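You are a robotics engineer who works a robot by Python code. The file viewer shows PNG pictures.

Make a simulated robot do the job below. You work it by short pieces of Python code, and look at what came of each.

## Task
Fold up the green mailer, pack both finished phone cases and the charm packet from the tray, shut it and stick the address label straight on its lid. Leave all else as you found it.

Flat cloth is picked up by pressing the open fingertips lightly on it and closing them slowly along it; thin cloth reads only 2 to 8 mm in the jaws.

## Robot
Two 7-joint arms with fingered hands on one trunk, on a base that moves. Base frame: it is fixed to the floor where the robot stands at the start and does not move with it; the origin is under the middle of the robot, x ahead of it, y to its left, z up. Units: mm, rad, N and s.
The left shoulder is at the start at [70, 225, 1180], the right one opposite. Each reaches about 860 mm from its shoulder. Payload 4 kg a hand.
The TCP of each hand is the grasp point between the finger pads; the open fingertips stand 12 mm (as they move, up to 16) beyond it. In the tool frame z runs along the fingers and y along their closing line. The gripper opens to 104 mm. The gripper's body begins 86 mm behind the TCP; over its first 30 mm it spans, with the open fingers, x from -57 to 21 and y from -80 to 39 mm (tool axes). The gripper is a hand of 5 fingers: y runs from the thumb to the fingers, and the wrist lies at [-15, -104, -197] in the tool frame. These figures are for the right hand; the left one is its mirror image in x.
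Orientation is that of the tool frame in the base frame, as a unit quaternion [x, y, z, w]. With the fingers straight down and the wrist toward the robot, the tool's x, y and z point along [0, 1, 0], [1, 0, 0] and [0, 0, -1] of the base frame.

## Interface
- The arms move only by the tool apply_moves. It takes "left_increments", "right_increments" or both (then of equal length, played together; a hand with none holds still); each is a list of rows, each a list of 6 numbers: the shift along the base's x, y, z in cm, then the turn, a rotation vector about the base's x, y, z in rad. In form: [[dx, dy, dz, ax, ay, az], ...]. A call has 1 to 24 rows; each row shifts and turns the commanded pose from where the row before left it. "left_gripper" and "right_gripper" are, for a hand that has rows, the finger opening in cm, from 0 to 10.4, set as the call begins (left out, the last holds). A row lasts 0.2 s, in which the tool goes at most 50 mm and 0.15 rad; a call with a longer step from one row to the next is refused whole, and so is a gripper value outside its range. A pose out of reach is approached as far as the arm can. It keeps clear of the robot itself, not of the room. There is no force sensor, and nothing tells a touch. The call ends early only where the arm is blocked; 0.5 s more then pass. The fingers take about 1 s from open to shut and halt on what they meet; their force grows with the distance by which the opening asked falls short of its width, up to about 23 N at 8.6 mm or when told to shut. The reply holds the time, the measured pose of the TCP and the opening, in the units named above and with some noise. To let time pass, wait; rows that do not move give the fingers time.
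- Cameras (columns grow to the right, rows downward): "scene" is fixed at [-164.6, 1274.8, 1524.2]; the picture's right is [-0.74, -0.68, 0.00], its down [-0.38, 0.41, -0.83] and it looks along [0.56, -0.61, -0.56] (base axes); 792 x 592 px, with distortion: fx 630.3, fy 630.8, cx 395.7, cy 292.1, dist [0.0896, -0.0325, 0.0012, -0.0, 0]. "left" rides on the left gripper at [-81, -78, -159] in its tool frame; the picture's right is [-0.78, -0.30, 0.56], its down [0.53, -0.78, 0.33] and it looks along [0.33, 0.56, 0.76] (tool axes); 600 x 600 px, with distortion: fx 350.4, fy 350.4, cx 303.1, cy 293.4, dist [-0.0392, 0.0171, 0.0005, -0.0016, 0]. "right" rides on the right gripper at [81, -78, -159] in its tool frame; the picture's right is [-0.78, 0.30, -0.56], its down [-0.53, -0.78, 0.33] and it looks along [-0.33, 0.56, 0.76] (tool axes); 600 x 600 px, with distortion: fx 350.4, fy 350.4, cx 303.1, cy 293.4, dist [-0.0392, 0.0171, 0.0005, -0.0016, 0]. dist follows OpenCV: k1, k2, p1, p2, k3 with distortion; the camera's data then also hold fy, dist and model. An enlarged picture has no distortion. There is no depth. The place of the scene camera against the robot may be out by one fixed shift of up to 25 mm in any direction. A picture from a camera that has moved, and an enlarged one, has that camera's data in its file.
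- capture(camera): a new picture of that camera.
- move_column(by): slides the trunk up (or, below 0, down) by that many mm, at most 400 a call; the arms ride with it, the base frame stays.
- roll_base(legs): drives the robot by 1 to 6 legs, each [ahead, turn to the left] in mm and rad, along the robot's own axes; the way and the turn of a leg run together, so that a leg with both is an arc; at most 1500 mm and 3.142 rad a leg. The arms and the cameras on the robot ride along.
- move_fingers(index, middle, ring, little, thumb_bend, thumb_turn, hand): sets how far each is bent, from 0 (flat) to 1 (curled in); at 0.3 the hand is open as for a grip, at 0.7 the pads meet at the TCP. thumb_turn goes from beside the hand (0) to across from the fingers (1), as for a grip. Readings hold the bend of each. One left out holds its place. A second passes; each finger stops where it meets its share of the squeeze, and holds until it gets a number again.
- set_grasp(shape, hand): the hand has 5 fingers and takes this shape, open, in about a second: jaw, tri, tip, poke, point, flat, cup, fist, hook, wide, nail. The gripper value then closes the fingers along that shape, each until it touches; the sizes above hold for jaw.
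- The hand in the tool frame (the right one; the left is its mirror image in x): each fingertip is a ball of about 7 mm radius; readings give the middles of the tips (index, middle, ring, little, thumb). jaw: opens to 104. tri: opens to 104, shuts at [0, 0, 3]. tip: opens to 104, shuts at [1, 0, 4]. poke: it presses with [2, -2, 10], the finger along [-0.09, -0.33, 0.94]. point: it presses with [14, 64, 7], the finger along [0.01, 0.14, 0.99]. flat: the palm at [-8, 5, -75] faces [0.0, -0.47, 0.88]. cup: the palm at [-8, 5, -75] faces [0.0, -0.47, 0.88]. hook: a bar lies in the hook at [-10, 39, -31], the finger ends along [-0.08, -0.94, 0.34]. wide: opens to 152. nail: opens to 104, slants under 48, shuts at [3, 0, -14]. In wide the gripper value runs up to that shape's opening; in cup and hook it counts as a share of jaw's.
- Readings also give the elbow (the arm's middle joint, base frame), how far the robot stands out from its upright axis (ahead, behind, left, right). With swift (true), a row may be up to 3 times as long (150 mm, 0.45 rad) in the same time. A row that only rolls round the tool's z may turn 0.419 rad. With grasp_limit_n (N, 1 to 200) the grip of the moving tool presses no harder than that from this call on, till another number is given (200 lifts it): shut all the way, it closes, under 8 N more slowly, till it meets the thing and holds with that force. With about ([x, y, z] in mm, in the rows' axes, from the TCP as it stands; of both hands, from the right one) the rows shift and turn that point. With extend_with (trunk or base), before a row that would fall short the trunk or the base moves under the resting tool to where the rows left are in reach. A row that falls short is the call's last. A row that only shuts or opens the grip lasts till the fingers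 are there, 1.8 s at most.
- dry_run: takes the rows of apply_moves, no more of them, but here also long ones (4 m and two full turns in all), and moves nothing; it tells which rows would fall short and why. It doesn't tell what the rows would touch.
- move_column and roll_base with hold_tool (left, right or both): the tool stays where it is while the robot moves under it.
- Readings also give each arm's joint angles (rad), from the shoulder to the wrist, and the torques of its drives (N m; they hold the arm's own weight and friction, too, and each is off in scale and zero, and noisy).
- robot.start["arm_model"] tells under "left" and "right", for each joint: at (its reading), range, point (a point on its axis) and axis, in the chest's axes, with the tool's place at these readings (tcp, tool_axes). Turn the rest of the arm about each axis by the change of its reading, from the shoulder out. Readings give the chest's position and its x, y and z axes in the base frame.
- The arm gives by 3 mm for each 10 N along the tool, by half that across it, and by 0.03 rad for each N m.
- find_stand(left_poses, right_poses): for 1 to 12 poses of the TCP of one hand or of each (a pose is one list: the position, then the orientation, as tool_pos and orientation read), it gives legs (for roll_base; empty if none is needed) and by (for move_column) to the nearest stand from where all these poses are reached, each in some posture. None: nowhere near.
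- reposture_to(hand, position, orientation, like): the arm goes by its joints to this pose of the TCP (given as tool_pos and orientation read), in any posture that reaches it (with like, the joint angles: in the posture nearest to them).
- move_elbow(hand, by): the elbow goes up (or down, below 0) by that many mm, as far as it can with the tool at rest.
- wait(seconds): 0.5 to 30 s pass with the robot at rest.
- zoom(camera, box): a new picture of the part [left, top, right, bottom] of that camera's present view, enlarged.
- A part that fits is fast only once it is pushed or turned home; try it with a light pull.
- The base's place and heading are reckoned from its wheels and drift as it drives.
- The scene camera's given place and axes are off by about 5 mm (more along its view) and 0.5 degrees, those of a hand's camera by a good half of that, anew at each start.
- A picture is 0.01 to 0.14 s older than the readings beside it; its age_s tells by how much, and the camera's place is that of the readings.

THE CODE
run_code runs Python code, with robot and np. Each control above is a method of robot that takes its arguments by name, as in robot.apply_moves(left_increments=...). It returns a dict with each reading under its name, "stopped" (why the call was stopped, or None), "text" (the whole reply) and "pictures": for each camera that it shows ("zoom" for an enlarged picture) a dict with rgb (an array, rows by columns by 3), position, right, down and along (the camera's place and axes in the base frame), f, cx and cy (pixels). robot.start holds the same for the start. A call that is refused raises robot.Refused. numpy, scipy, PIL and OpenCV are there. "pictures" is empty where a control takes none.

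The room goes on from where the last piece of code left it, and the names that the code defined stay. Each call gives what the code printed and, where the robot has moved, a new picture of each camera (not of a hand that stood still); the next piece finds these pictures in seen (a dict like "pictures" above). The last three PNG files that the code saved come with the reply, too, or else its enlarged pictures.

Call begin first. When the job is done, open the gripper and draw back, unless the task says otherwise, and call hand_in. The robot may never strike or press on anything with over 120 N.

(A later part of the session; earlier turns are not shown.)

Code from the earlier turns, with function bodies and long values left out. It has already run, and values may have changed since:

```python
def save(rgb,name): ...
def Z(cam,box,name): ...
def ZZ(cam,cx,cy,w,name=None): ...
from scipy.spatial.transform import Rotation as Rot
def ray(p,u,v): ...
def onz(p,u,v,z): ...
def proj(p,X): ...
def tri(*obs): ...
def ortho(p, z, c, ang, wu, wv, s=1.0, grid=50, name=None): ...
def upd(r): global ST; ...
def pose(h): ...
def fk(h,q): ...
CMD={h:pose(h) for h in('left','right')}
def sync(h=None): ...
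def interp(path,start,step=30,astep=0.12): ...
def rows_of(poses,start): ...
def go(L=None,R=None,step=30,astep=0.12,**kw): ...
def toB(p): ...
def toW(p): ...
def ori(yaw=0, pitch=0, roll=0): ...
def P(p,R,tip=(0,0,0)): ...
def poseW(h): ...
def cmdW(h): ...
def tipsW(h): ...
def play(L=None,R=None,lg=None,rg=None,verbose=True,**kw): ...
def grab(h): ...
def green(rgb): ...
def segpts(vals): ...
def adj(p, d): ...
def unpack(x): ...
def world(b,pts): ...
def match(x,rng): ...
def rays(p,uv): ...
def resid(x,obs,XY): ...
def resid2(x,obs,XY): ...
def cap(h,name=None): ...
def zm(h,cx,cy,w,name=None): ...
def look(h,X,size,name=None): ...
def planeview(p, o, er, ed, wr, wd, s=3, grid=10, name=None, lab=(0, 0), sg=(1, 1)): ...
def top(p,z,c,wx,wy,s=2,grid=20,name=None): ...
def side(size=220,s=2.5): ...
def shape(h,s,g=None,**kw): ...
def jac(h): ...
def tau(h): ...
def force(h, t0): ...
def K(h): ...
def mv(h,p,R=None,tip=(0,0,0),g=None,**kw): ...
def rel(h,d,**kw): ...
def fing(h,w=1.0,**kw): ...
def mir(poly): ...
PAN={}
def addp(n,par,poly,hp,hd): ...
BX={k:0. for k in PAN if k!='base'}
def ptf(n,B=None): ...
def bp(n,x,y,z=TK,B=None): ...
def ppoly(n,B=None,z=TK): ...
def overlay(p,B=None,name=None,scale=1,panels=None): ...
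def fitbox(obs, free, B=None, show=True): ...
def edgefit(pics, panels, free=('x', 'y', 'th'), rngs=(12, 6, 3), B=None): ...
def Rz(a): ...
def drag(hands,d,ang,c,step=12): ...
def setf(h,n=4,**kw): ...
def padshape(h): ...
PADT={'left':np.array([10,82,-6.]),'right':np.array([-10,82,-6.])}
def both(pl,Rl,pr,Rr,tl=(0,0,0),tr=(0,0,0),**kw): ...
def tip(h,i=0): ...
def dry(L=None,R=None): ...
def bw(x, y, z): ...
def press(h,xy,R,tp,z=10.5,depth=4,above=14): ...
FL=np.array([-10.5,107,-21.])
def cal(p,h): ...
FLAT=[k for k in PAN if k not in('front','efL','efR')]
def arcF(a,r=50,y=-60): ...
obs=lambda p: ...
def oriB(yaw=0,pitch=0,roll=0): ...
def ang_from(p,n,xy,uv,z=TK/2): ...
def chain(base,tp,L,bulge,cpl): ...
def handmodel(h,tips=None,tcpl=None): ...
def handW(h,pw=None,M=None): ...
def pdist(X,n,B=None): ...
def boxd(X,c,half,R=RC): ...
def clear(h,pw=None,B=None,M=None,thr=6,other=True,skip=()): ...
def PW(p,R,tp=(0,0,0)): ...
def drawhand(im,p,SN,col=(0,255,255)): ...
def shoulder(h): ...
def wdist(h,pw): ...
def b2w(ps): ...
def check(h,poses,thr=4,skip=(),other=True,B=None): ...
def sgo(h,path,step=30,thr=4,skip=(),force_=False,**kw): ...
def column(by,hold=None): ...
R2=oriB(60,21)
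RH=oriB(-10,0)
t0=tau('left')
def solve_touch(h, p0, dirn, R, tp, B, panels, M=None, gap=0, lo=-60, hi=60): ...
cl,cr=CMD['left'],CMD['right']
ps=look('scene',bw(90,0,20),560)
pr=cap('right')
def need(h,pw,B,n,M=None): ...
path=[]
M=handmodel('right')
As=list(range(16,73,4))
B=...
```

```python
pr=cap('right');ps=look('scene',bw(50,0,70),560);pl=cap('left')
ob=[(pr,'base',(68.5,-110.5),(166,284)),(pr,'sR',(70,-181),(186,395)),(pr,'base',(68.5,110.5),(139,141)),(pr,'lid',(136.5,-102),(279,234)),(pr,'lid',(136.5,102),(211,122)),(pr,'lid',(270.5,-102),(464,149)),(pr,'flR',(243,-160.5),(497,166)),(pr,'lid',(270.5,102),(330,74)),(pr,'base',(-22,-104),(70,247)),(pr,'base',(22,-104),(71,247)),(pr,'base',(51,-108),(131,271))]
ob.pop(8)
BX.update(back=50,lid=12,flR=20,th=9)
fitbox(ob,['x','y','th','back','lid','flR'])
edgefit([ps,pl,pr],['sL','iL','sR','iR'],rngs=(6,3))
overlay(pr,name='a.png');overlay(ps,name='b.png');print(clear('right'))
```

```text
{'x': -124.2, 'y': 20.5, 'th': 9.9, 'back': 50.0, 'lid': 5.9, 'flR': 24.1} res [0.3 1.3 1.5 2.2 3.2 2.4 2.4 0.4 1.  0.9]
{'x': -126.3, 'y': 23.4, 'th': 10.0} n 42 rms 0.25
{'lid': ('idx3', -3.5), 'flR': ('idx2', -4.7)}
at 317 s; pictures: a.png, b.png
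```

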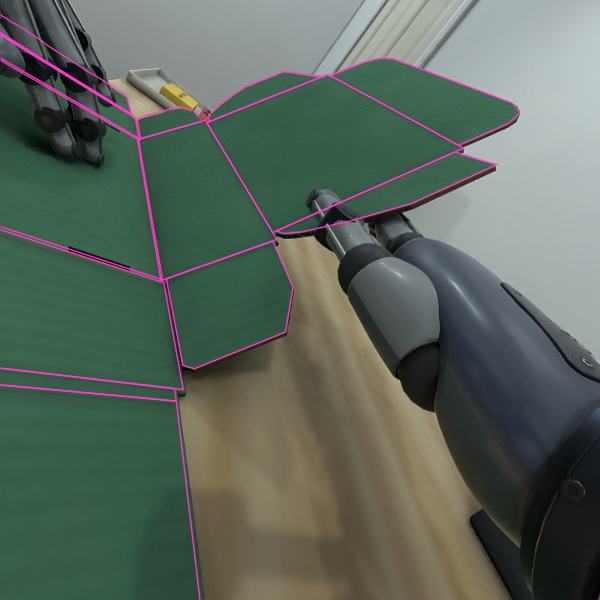

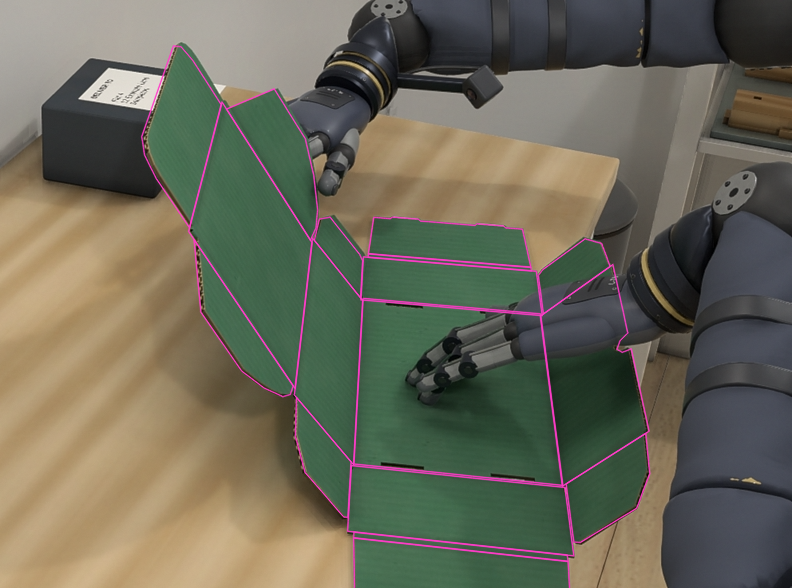

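```python
def rotB(B,ang,c):
    B=dict(B);q=np.array([*c[:2],0])+Rz(ang).apply(np.array([B['x']-c[0],B['y']-c[1],0]));B.update(x=q[0],y=q[1],th=B['th']+ang);return B
hc=tipsW('left')[:3].mean(0)
R_,t_=ptf('lid');loc=(tipsW('right')[1]-t_)@R_;print(loc,hc)
path=[];M=handmodel('right')
for a in range(54,83,4):
    f=(a-50)/32;B=rotB(BX,-10*f,hc);B.update(back=a,lid=7)
    R=ori(76+10*f,33-5*f)
    R_,t_=ptf('lid',B);p0=bp('lid',loc[0]-8*f,loc[1],-8,B)
    p,who=solve_touch('right',p0,R_[:,2],R,FL,B,['lid'],M,gap=-2)
    pw=PW(p,R,FL);print(a,p,who,round(wdist('right',pw)),clear('right',pw,B,M,thr=5,skip=('lid','flR')))
    path.append(P(p,R,FL))
go(R=path,step=12);BX.update(B)
pr=cap('right');ps=look('scene',bw(50,0,70),560);pl=cap('left')
edgefit([ps,pl,pr],['sL','iL','sR','iR'],rngs=(15,8,3))
overlay(pr,name='a.png');overlay(ps,name='b.png');
```

```text
[ 207.  -100.   -27.3] [-108.3   33.6    8.7]
54 [ 57.  -49.3 102.2] ('lid', 'idx3') 606 {}
58 [ 47.6 -53.8 108.1] ('lid', 'idx3') 602 {}
62 [ 38.1 -58.  113.4] ('lid', 'idx3') 598 {}
66 [ 27.7 -61.9 118.2] ('lid', 'idx3') 593 {}
70 [ 16.5 -65.5 122.5] ('lid', 'idx3') 587 {}
74 [  4.5 -68.6 126.3] ('lid', 'idx3') 581 {}
78 [ -8.8 -71.3 129.3] ('lid', 'idx3') 573 {}
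82 [-41.1 -73.4 131.7] ('lid', 'mid3') 548 {}
right at [ -58.5 -157.9   66.9] err [-1.1 -0.9  4. ] deg [0.2 0.1 0.2] open 36.8 q [1.16, 0.78, -1.19, 1.22, 2.39, -1.2, -1.41]
{'x': -140.5, 'y': 20.2, 'th': 11.3} n 14 rms 0.51
at 320 s; pictures: scene, right, left, a.png, b.png
```

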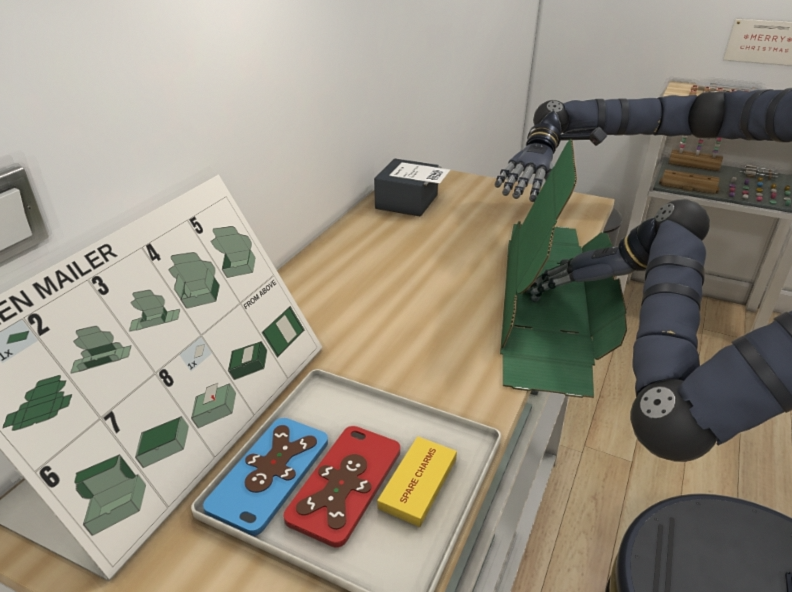

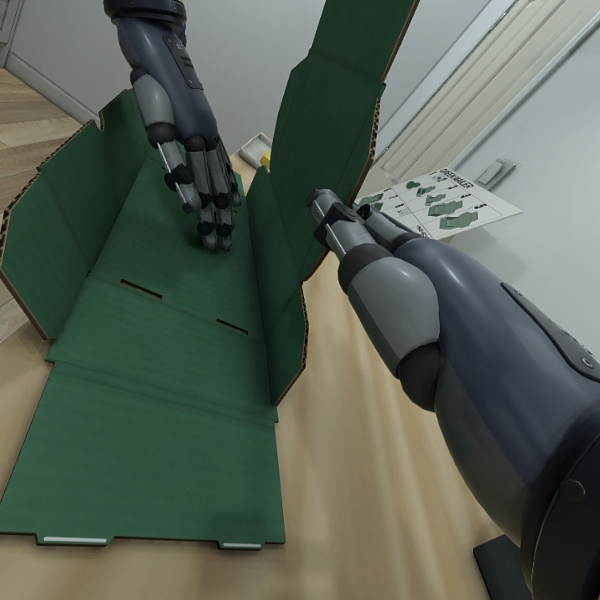

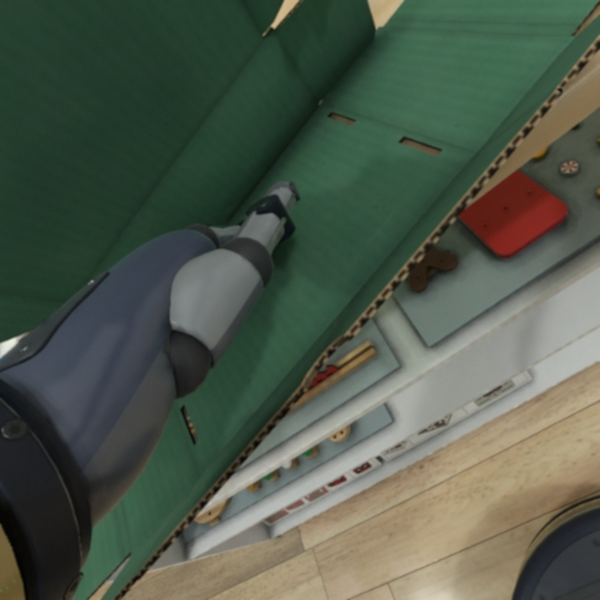

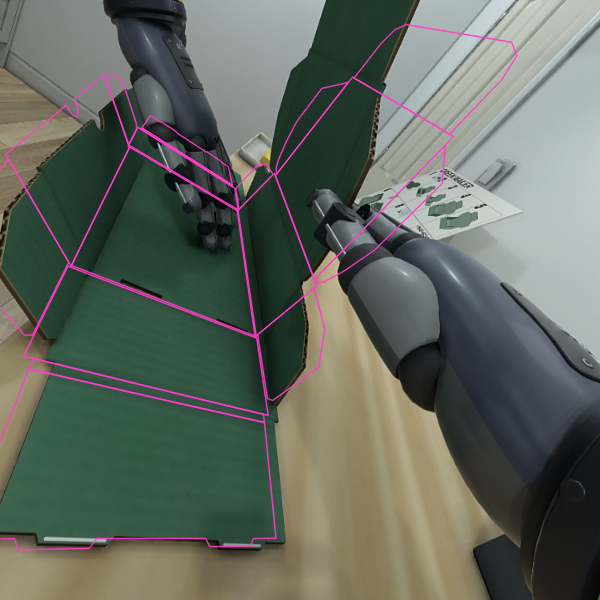

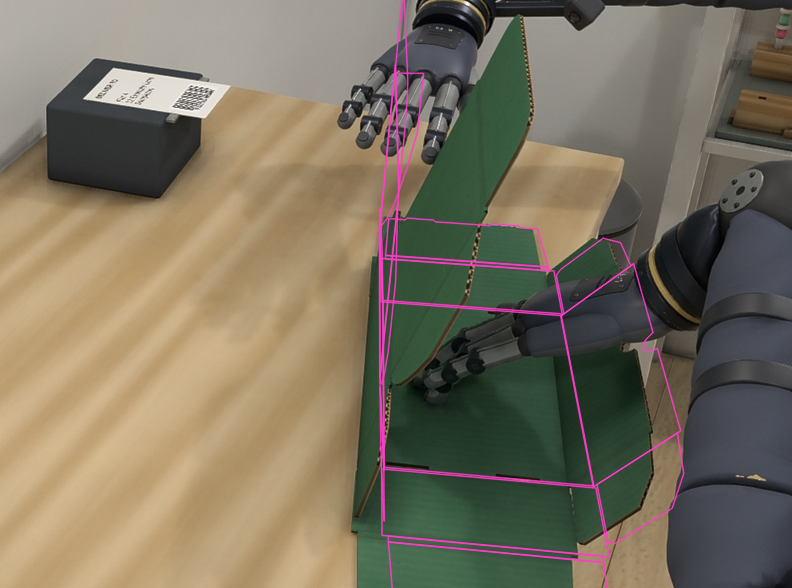

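```python
BX.update(x=-126.3,y=23.4,th=10,back=103,lid=10,flR=10)
ob=[(pr,'iR',(63,-253.3),(285,541)),(pr,'sR',(-70,-181),(46,360)),(pr,'base',(-51,-106),(121,281)),(pr,'base',(51,-106),(248,331)),
(pl,'base',(68.5,-110.5),(322,101)),(pl,'base',(51,-106),(329,116)),(pl,'base',(-51,-106),(440,151)),(pl,'lid',(136.5,-102),(264,35)),(pl,'ebR',(76,-174),(377,30)),
(pr,'ebR',(76,-174),(273,403)),(pr,'lid',(270.5,-102),(381,84)),(ps,'lid',(270.5,102),(486,209)),(ps,'lid',(136.5,102),(398,383)),(ps,'ebL',(76,174),(359,517)),(ps,'sL',(70,181),(352,529))]
fitbox(ob,['x','y','th','back','lid','ebR','ebL'])
overlay(pr,name='a.png');overlay(ps,name='b.png');print(clear('right'),clear('left',thr=15))
```

```text
{'x': -127.2, 'y': 22.2, 'th': 9.7, 'back': 104.4, 'lid': 2.8, 'ebR': 3.5, 'ebL': -1.2} res [1.4 1.6 2.1 0.3 3.8 2.4 0.4 2.5 1.5 1.  3.4 0.6 2.3 1.6 0.9]
{'flR': ('idx3', 0.2)} {'base': ('rng3', -4.2), 'table': ('rng3', -1.0)}
at 320 s; pictures: a.png, b.png
```

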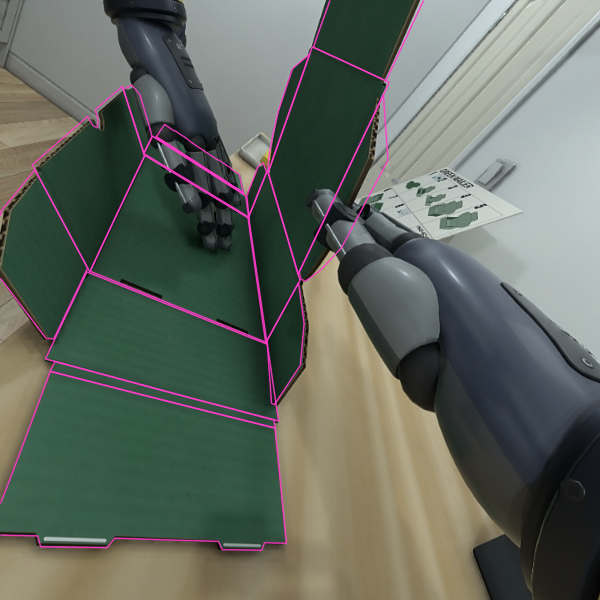

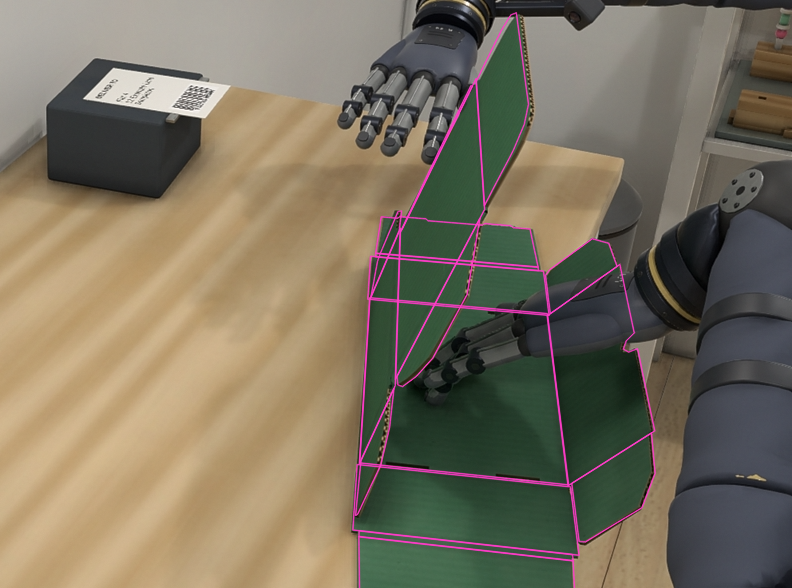

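```python
def hinge(n,B=None):
    R,t=ptf(PAN[n]['par'],B);return R@PAN[n]['hp']+t,R@PAN[n]['hd']
def about(h,n,angs,tp,turn=False,B=None,start=None):
    o,a=hinge(n,B);p,R=start or cmdW(h);x0=p+R.apply(np.array(tp,float));out=[]
    for d in angs:
        Q=Rot.from_rotvec(a*np.radians(d));out.append(P(o+Q.apply(x0-o),Q*R if turn else R,tp))
    return out
IT=tip('right',0);s0=cmdW('right')
play(R=about('right','back',[2,4,6,8],IT,start=s0))
p1=look('scene',bw(50,0,100),450)
play(R=about('right','back',np.arange(4,-34,-4),IT,start=s0))
p2=look('scene',bw(50,0,100),450)
B1=dict(BX,back=112);BX.update(back=87,flR=5)
save(np.hstack([overlay(p1,B1),overlay(p2)]),'a.png');pr=cap('right');overlay(pr,name='b.png');
```

```text
right at [ -73.8 -159.7   59.4] err [0.7 0.3 1.6] deg [0.4 0.1 0.2] open 39.4 q [1.15, 0.83, -1.22, 1.29, 2.41, -1.17, -1.42]
right at [  12.7 -145.    61. ] err [0.1 0.1 2.3] deg [ 0.2 -0.   0.3] open 38.9 q [1.26, 0.49, -1.19, 0.72, 2.36, -1.38, -1.54]
at 326 s; pictures: scene, right, a.png, b.png
```

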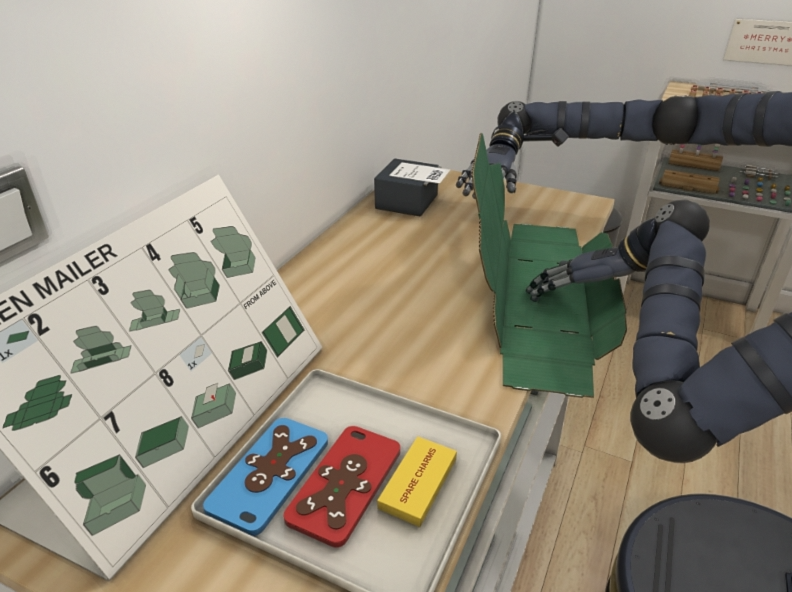

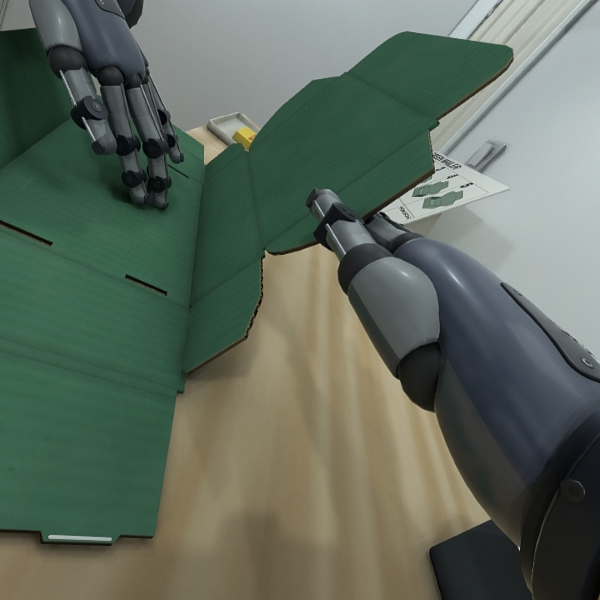

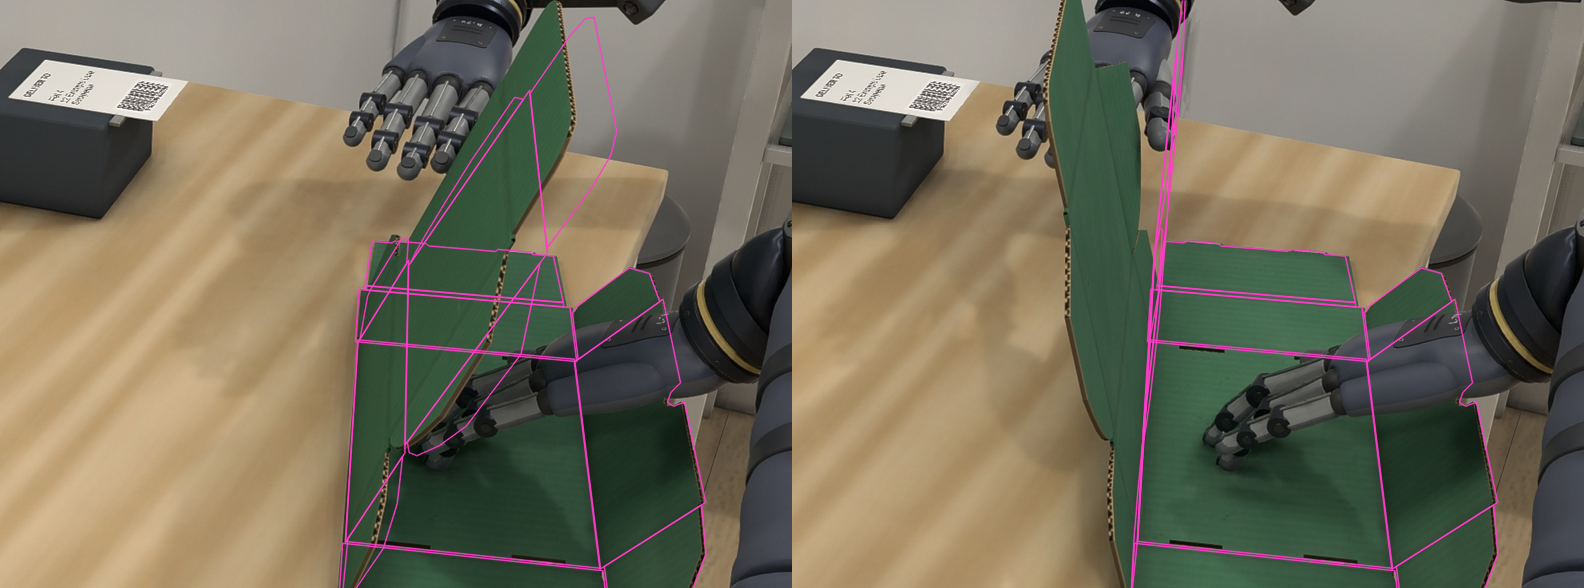

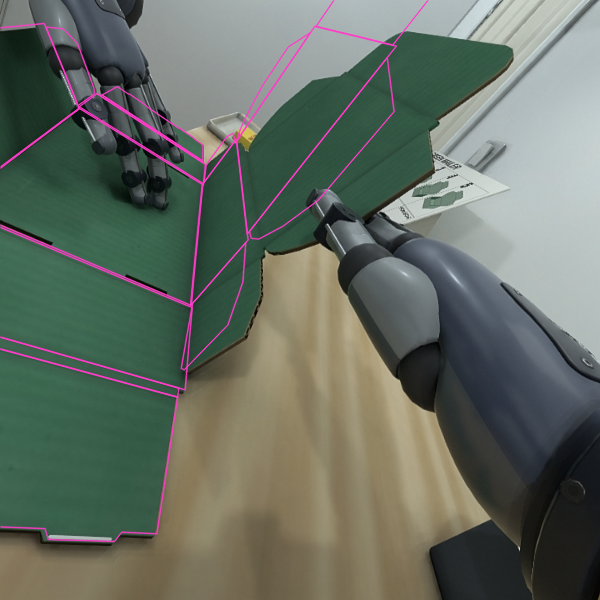

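```python
p,R=cmdW('right')
go(R=[P(p+[-3,-40,0],R),P(p+[-25,-110,10],R)],step=12)
pr=cap('right');ps=look('scene',bw(50,0,100),450)
BX.update(back=74,lid=1,flR=25)
edgefit([ps,pr],['lid','tuck','back','ebR','flR','flL','sR','iR','iL','sL'],free=('x','y','th','back','lid','flR','ebR'),rngs=(8,4,3))
overlay(pr,name='a.png');overlay(ps,name='b.png');
```

```text
right at [ -12.5 -256.5   70.6] err [-0.  -1.4  1.9] deg [ 0.2 -0.   0.3] open 39.2 q [1.28, 0.63, -1.17, 0.61, 2.39, -1.59, -1.64]
{'x': -127.0, 'y': 20.4, 'th': 9.4, 'back': 72.7, 'lid': 2.7, 'flR': 25.0, 'ebR': 2.6} n 53 rms 0.58
at 328 s; pictures: scene, right, a.png, b.png
```

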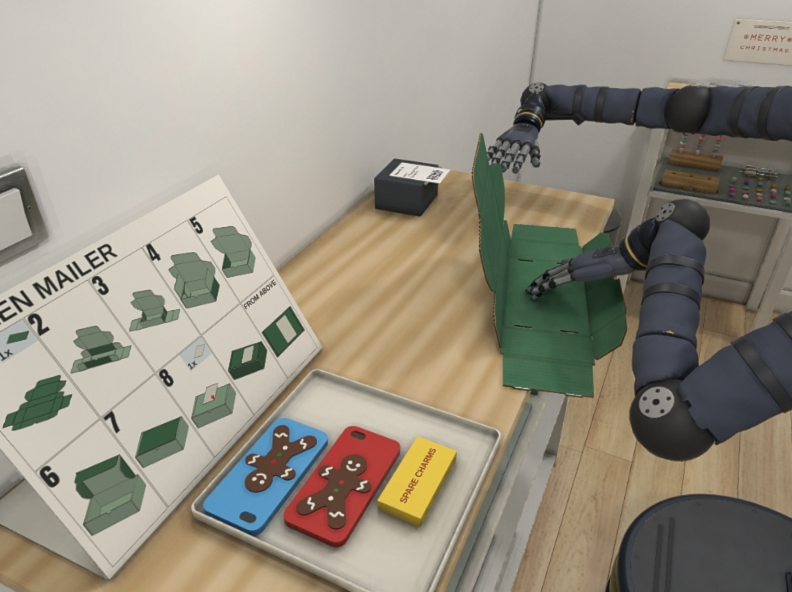

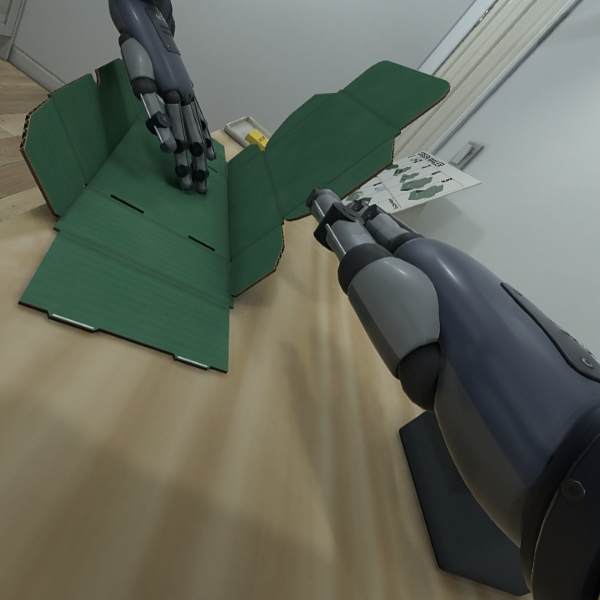

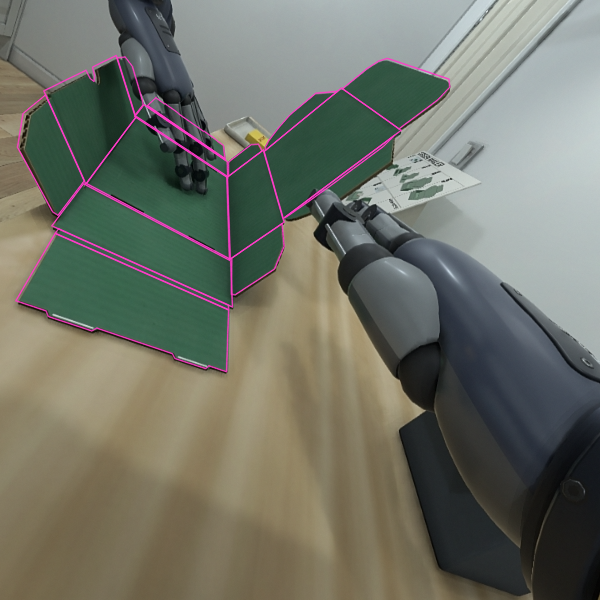

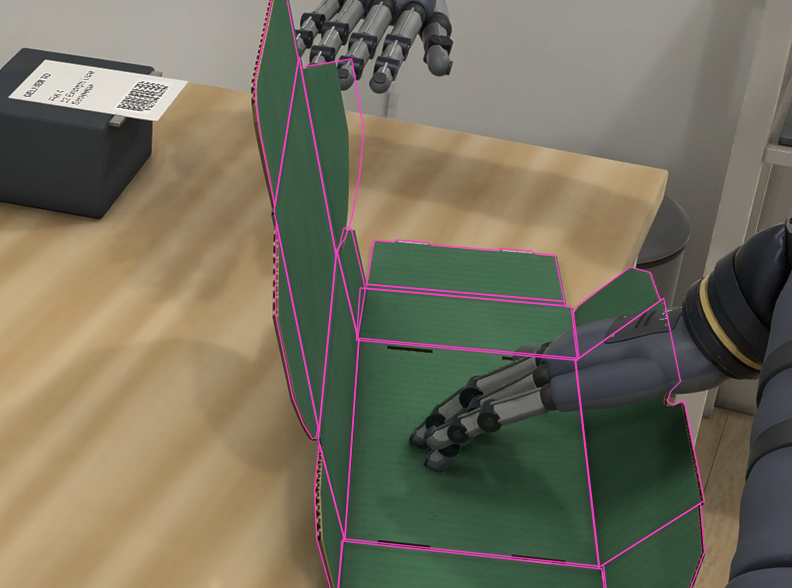

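```python
BX['flR']=15
setf('right',thumb_turn=1.0,thumb_bend=0.95)
for a in(115,120,125,130): print(a,clear('left',None,dict(BX,back=a,lid=5),thr=12,other=False,skip=('base','table')))
M=handmodel('right');IT=tip('right',0);path=[];As=list(range(70,127,4))
for a in As:
    B=dict(BX,back=a,lid=4,flR=10)
    R=ori(np.interp(a,[70,85,100],[80,95,108]),22)
    R_,t_=ptf('lid',B);p0=bp('lid',185,-70,-8,B)
    p,who=solve_touch('right',p0,R_[:,2],R,IT,B,['lid','flR','ebR','back'],M)
    pw=PW(p,R,IT);print(a,p,who,round(wdist('right',pw)),clear('right',pw,B,M,thr=5))
    path.append(P(p,R,IT))
print(tipsW('right')[0]);dry(R=path)
```

```text
right [0.0, 0.0, 0.0, 0.0, 1.0, 0.31] [[11.9, 95.6, -24.1], [-9.5, 108.6, -21.1], [-33.3, 96.6, -23.3], [-55.2, 76.6, -36.0], [39.8, 34.5, -36.4]]
115 {}
120 {}
125 {'back': ('lit3', 7.6), 'lid': ('lit3', 10.5)}
130 {'back': ('lit3', 2.9), 'lid': ('lit2', 4.6), 'tuck': ('wrist', 6.6)}
70 [ 33.8 -23.9  99.3] ('flR', 'th3') 604 {'flR': ('th3', -0.0)}
74 [ 24.5 -25.4 105.3] ('flR', 'th3') 611 {'flR': ('th3', -0.0)}
78 [ 14.4 -27.1 110.6] ('flR', 'th3') 618 {'flR': ('th3', -0.0)}
82 [  3.5 -28.9 115. ] ('flR', 'th3') 623 {'flR': ('th3', -0.0)}
86 [ -7.8 -30.8 118.3] ('flR', 'th3') 628 {'flR': ('th3', -0.0)}
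90 [-19.  -32.6 120.7] ('flR', 'th3') 631 {'flR': ('th3', -0.0)}
94 [-30.6 -34.6 121.9] ('flR', 'th3') 633 {'flR': ('th3', -0.0)}
98 [-42.3 -36.5 122.1] ('flR', 'th3') 636 {'flR': ('th3', -0.0)}
102 [-52.  -38.1 121.8] ('flR', 'th3') 633 {'flR': ('th3', -0.0)}
106 [-59.9 -39.4 121.4] ('flR', 'th3') 625 {'flR': ('th3', -0.0)}
110 [-67.9 -40.8 120.3] ('flR', 'th3') 618 {'flR': ('th3', -0.0)}
114 [-75.8 -42.1 118.7] ('flR', 'th3') 610 {'flR': ('th3', -0.0)}
118 [-83.8 -43.4 116.5] ('flR', 'th3') 603 {'flR': ('th3', -0.0)}
122 [-91.6 -44.7 113.6] ('flR', 'th3') 596 {'flR': ('th3', -0.0)}
126 [-99.3 -46.  110.2] ('flR', 'th3') 589 {'flR': ('th3', -0.0)}
[ -20.  -183.6  135.3]
['every row is in reach']
at 333 s; pictures: scene, right
```

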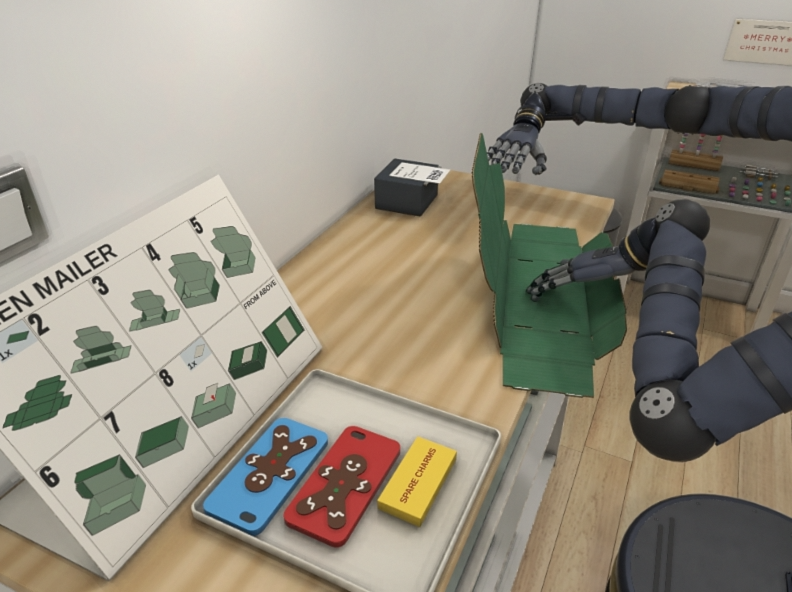

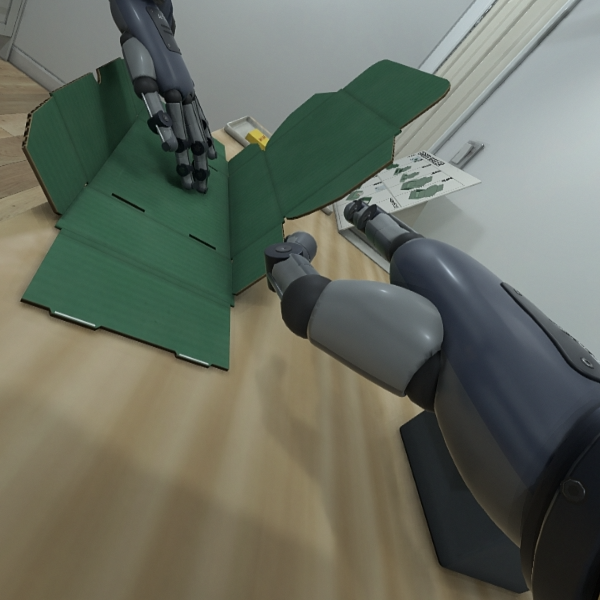

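```python
shape('right','poke');setf('right',n=5,index=0,middle=0.03)
M=handmodel('right');IT=tip('right',0);path=[];As=list(range(70,127,4))
for a in As:
    B=dict(BX,back=a,lid=4,flR=10)
    R=ori(np.interp(a,[70,85,100,112],[80,95,108,114]),22)
    R_,t_=ptf('lid',B);p0=bp('lid',185,-75,-8,B)
    p,who=solve_touch('right',p0,R_[:,2],R,IT,B,['lid','flR','ebR','back'],M)
    pw=PW(p,R,IT);print(a,p,who,round(wdist('right',pw)),clear('right',pw,B,M,thr=5))
    path.append(P(p,R,IT))
print(tipsW('right')[0]);dry(R=path)
```

```text
right [0.01, 0.03, 0.95, 0.96, 1.0, 1.0] [[10.7, 93.7, -20.3], [-10.4, 101.3, -14.8], [-25.1, -7.5, -54.6], [-37.2, -7.9, -61.4], [5.9, -3.0, -41.3]]
70 [ 23.1 -30.7 102.6] ('flR', 'palm') 592 {'flR': ('palm', -0.0)}
74 [  7.8 -33.2 109.1] ('flR', 'palm') 594 {'flR': ('palm', -0.0)}
78 [ -7.1 -35.7 113.8] ('flR', 'palm') 596 {'lid': ('idx2', 3.8), 'flR': ('palm', -0.0)}
82 [-21.7 -38.2 116.8] ('flR', 'idx2') 599 {'lid': ('idx2', 0.2), 'flR': ('idx2', -0.0)}
86 [-32.8 -40.  118.3] ('flR', 'idx2') 604 {'lid': ('idx2', 0.0), 'flR': ('idx2', -0.0)}
90 [-41.8 -41.5 119. ] ('lid', 'idx3') 609 {'lid': ('idx3', 0.0), 'flR': ('idx2', 1.9)}
94 [-49.8 -42.8 119.1] ('lid', 'idx3') 615 {'lid': ('idx3', -0.0), 'flR': ('idx2', 4.5)}
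98 [-57.9 -44.2 118.6] ('lid', 'idx3') 620 {'lid': ('idx3', 0.0)}
102 [-65.9 -45.5 117.6] ('lid', 'idx3') 623 {'lid': ('idx3', 0.0)}
106 [-73.8 -46.8 116. ] ('lid', 'idx3') 623 {'lid': ('idx3', 0.0)}
110 [-81.6 -48.1 113.8] ('lid', 'idx3') 623 {'lid': ('idx3', -0.0)}
114 [-89.2 -49.4 111.1] ('lid', 'idx3') 619 {'lid': ('idx3', 0.0)}
118 [-96.6 -50.6 107.8] ('lid', 'idx3') 613 {'lid': ('idx3', -0.0)}
122 [-103.7  -51.8  104.1] ('lid', 'idx3') 606 {'lid': ('idx3', 0.0)}
126 [-110.6  -52.9   99.8] ('lid', 'idx3') 600 {'lid': ('idx3', -0.0)}
[ -17.8 -181.6  132.1]
['every row is in reach']
at 342 s; pictures: scene, right, left
```

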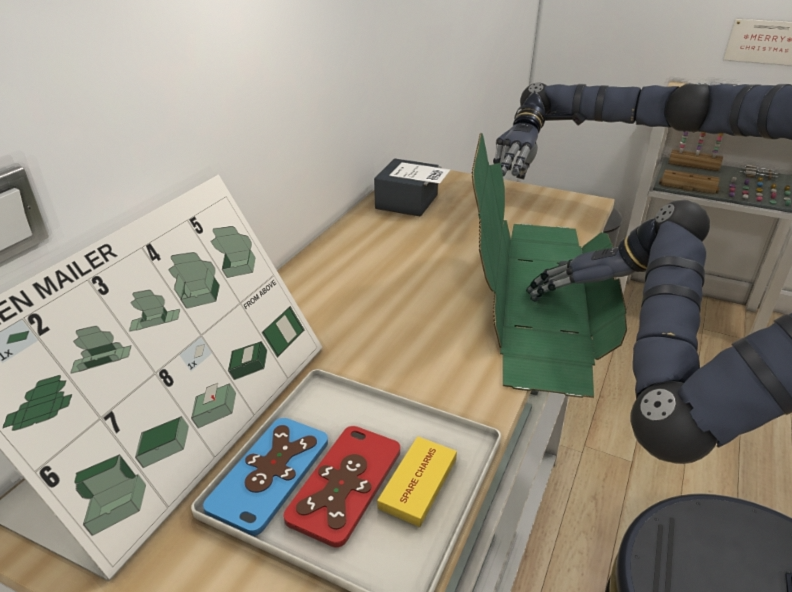

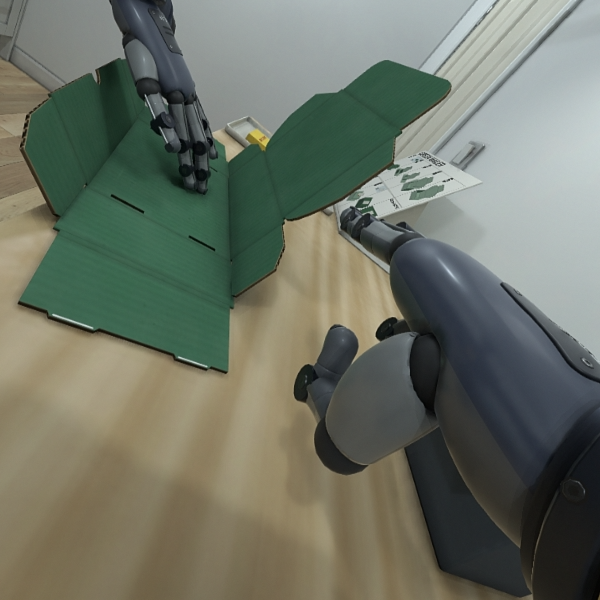

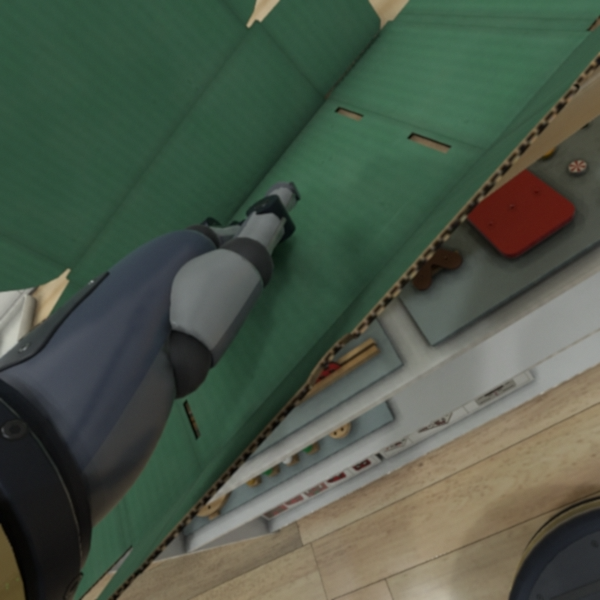

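```python
R=ori(78,22)
sgo('right',[P([42,-150,105],R,IT),P([32,-35,102],R,IT)],step=25,thr=2)
go(R=path[:14],step=10)
p1=look('scene',bw(30,0,100),450)
go(R=path[:14][::-1][:12],step=12)
p2=look('scene',bw(30,0,100),450)
B1=dict(BX,back=122,lid=4);BX.update(back=86,flR=10)
save(np.hstack([overlay(p1,B1),overlay(p2)]),'a.png');pr=cap('right');overlay(pr,name='b.png');
```

```text
right at [  26.2 -114.1   47.8] err [ 0.2  0.6 -0.3] deg [ 0.1 -0.1  0. ] open 85.4 q [1.28, 0.52, -1.28, 0.9, 2.28, -1.12, -1.34]
right at [ -62.5 -119.    52.2] err [-0.8  0.9  2. ] deg [0.2 0.3 0.1] open 88.8 q [1.3, 0.43, -1.27, 0.78, 2.29, -1.68, -1.69]
right at [   0.2 -112.7   60.1] err [-0.6  2.6  0.2] deg [ 0.3 -0.2  0.3] open 85.6 q [1.29, 0.5, -1.25, 0.87, 2.29, -1.29, -1.43]
at 351 s; pictures: scene, right, a.png, b.png
```

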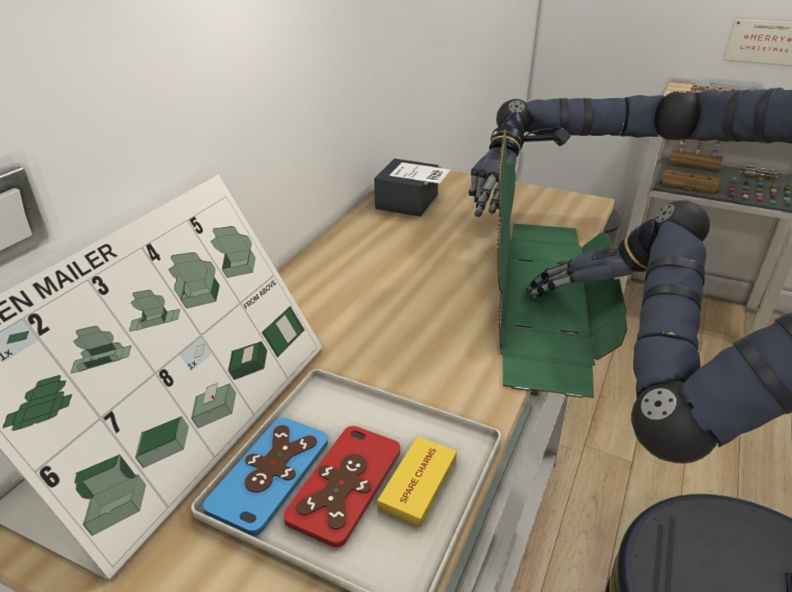

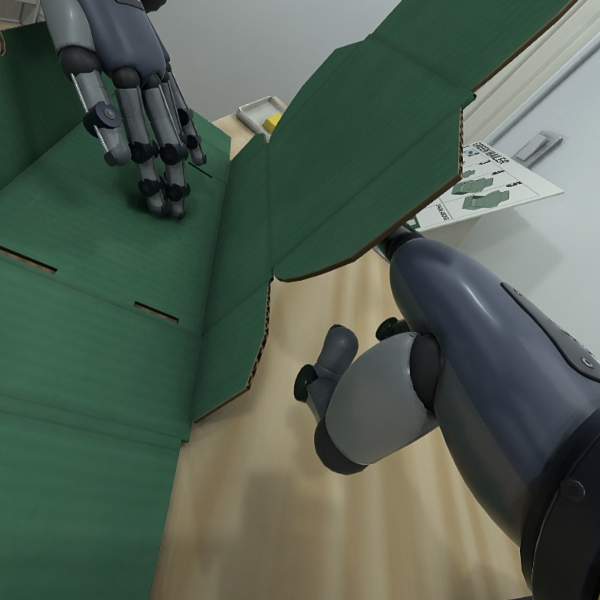

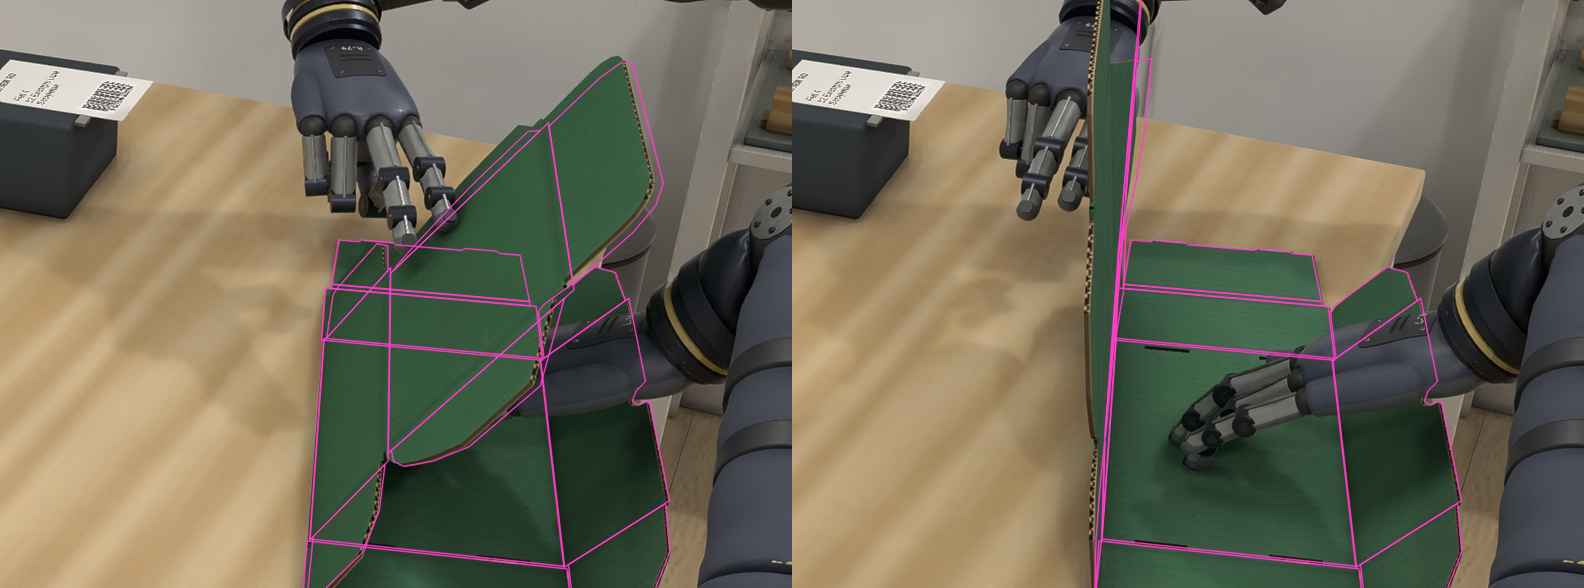

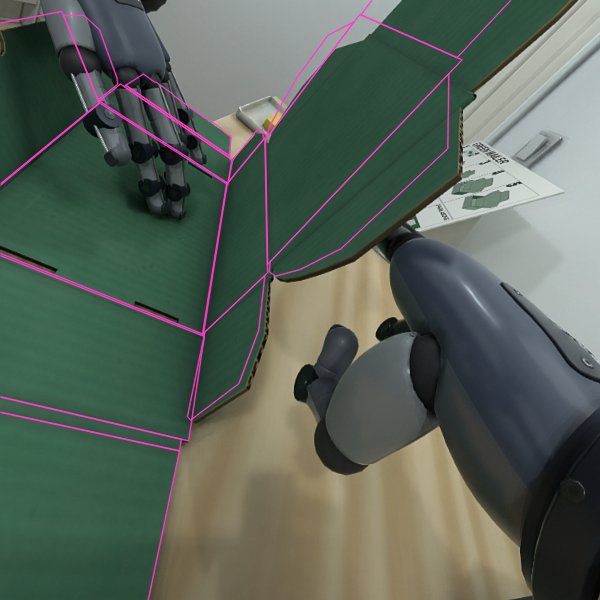

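```python
BX.update(back=82.5,lid=2)
p,R=cmdW('left');d=Rz(BX['th']).apply([-20,-20,0])
go(L=[P(p+[0,0,18],R),P(p+d+[0,0,18],R),P(p+d,R)],step=6)
print(clear('left',None,dict(BX,back=133,lid=5),thr=12,other=False,skip=('base','table')))
path=[];As=list(range(82,133,5))
for a in As:
    B=dict(BX,back=a,lid=4,flR=10)
    R=ori(np.interp(a,[70,85,100,112],[80,95,108,114]),22)
    R_,t_=ptf('lid',B);p0=bp('lid',180,-75,-8,B)
    p,who=solve_touch('right',p0,R_[:,2],R,IT,B,['lid','flR','ebR','back'],M)
    path.append(P(p,R,IT))
print(check('right',path,skip=('lid','flR','back','ebR','tuck')))
go(R=path,step=10)
p1=look('scene',bw(30,0,100),450)
go(R=path[::-1],step=12)
p2=look('scene',bw(30,0,100),450)
B1=dict(BX,back=131,lid=4);BX.update(back=88,flR=10)
save(np.hstack([overlay(p1,B1),overlay(p2)]),'a.png');pr=cap('right');overlay(pr,name='b.png');
```

```text
left at [-213.3   13.9   -2.6] err [-2.9  0.8  6.4] deg [ 0.1 -1.6  0.8] open 41.4 q [0.77, 0.33, -1.2, 2.2, 0.24, -1.86, 1.21]
{'tuck': ('wrist', 11.7)}
({}, (598, 627))
right at [ -74.5 -120.3   35.7] err [0.3 1.7 0.5] deg [ 0.3  0.2 -0.2] open 85.6 q [1.26, 0.48, -1.3, 0.86, 2.31, -1.63, -1.7]
right at [  -7.8 -114.3   58.5] err [0.8 2.7 0.6] deg [0.1 0.1 0.3] open 85.5 q [1.3, 0.49, -1.27, 0.84, 2.31, -1.36, -1.48]
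at 360 s; pictures: scene, right, left, a.png, b.png
```

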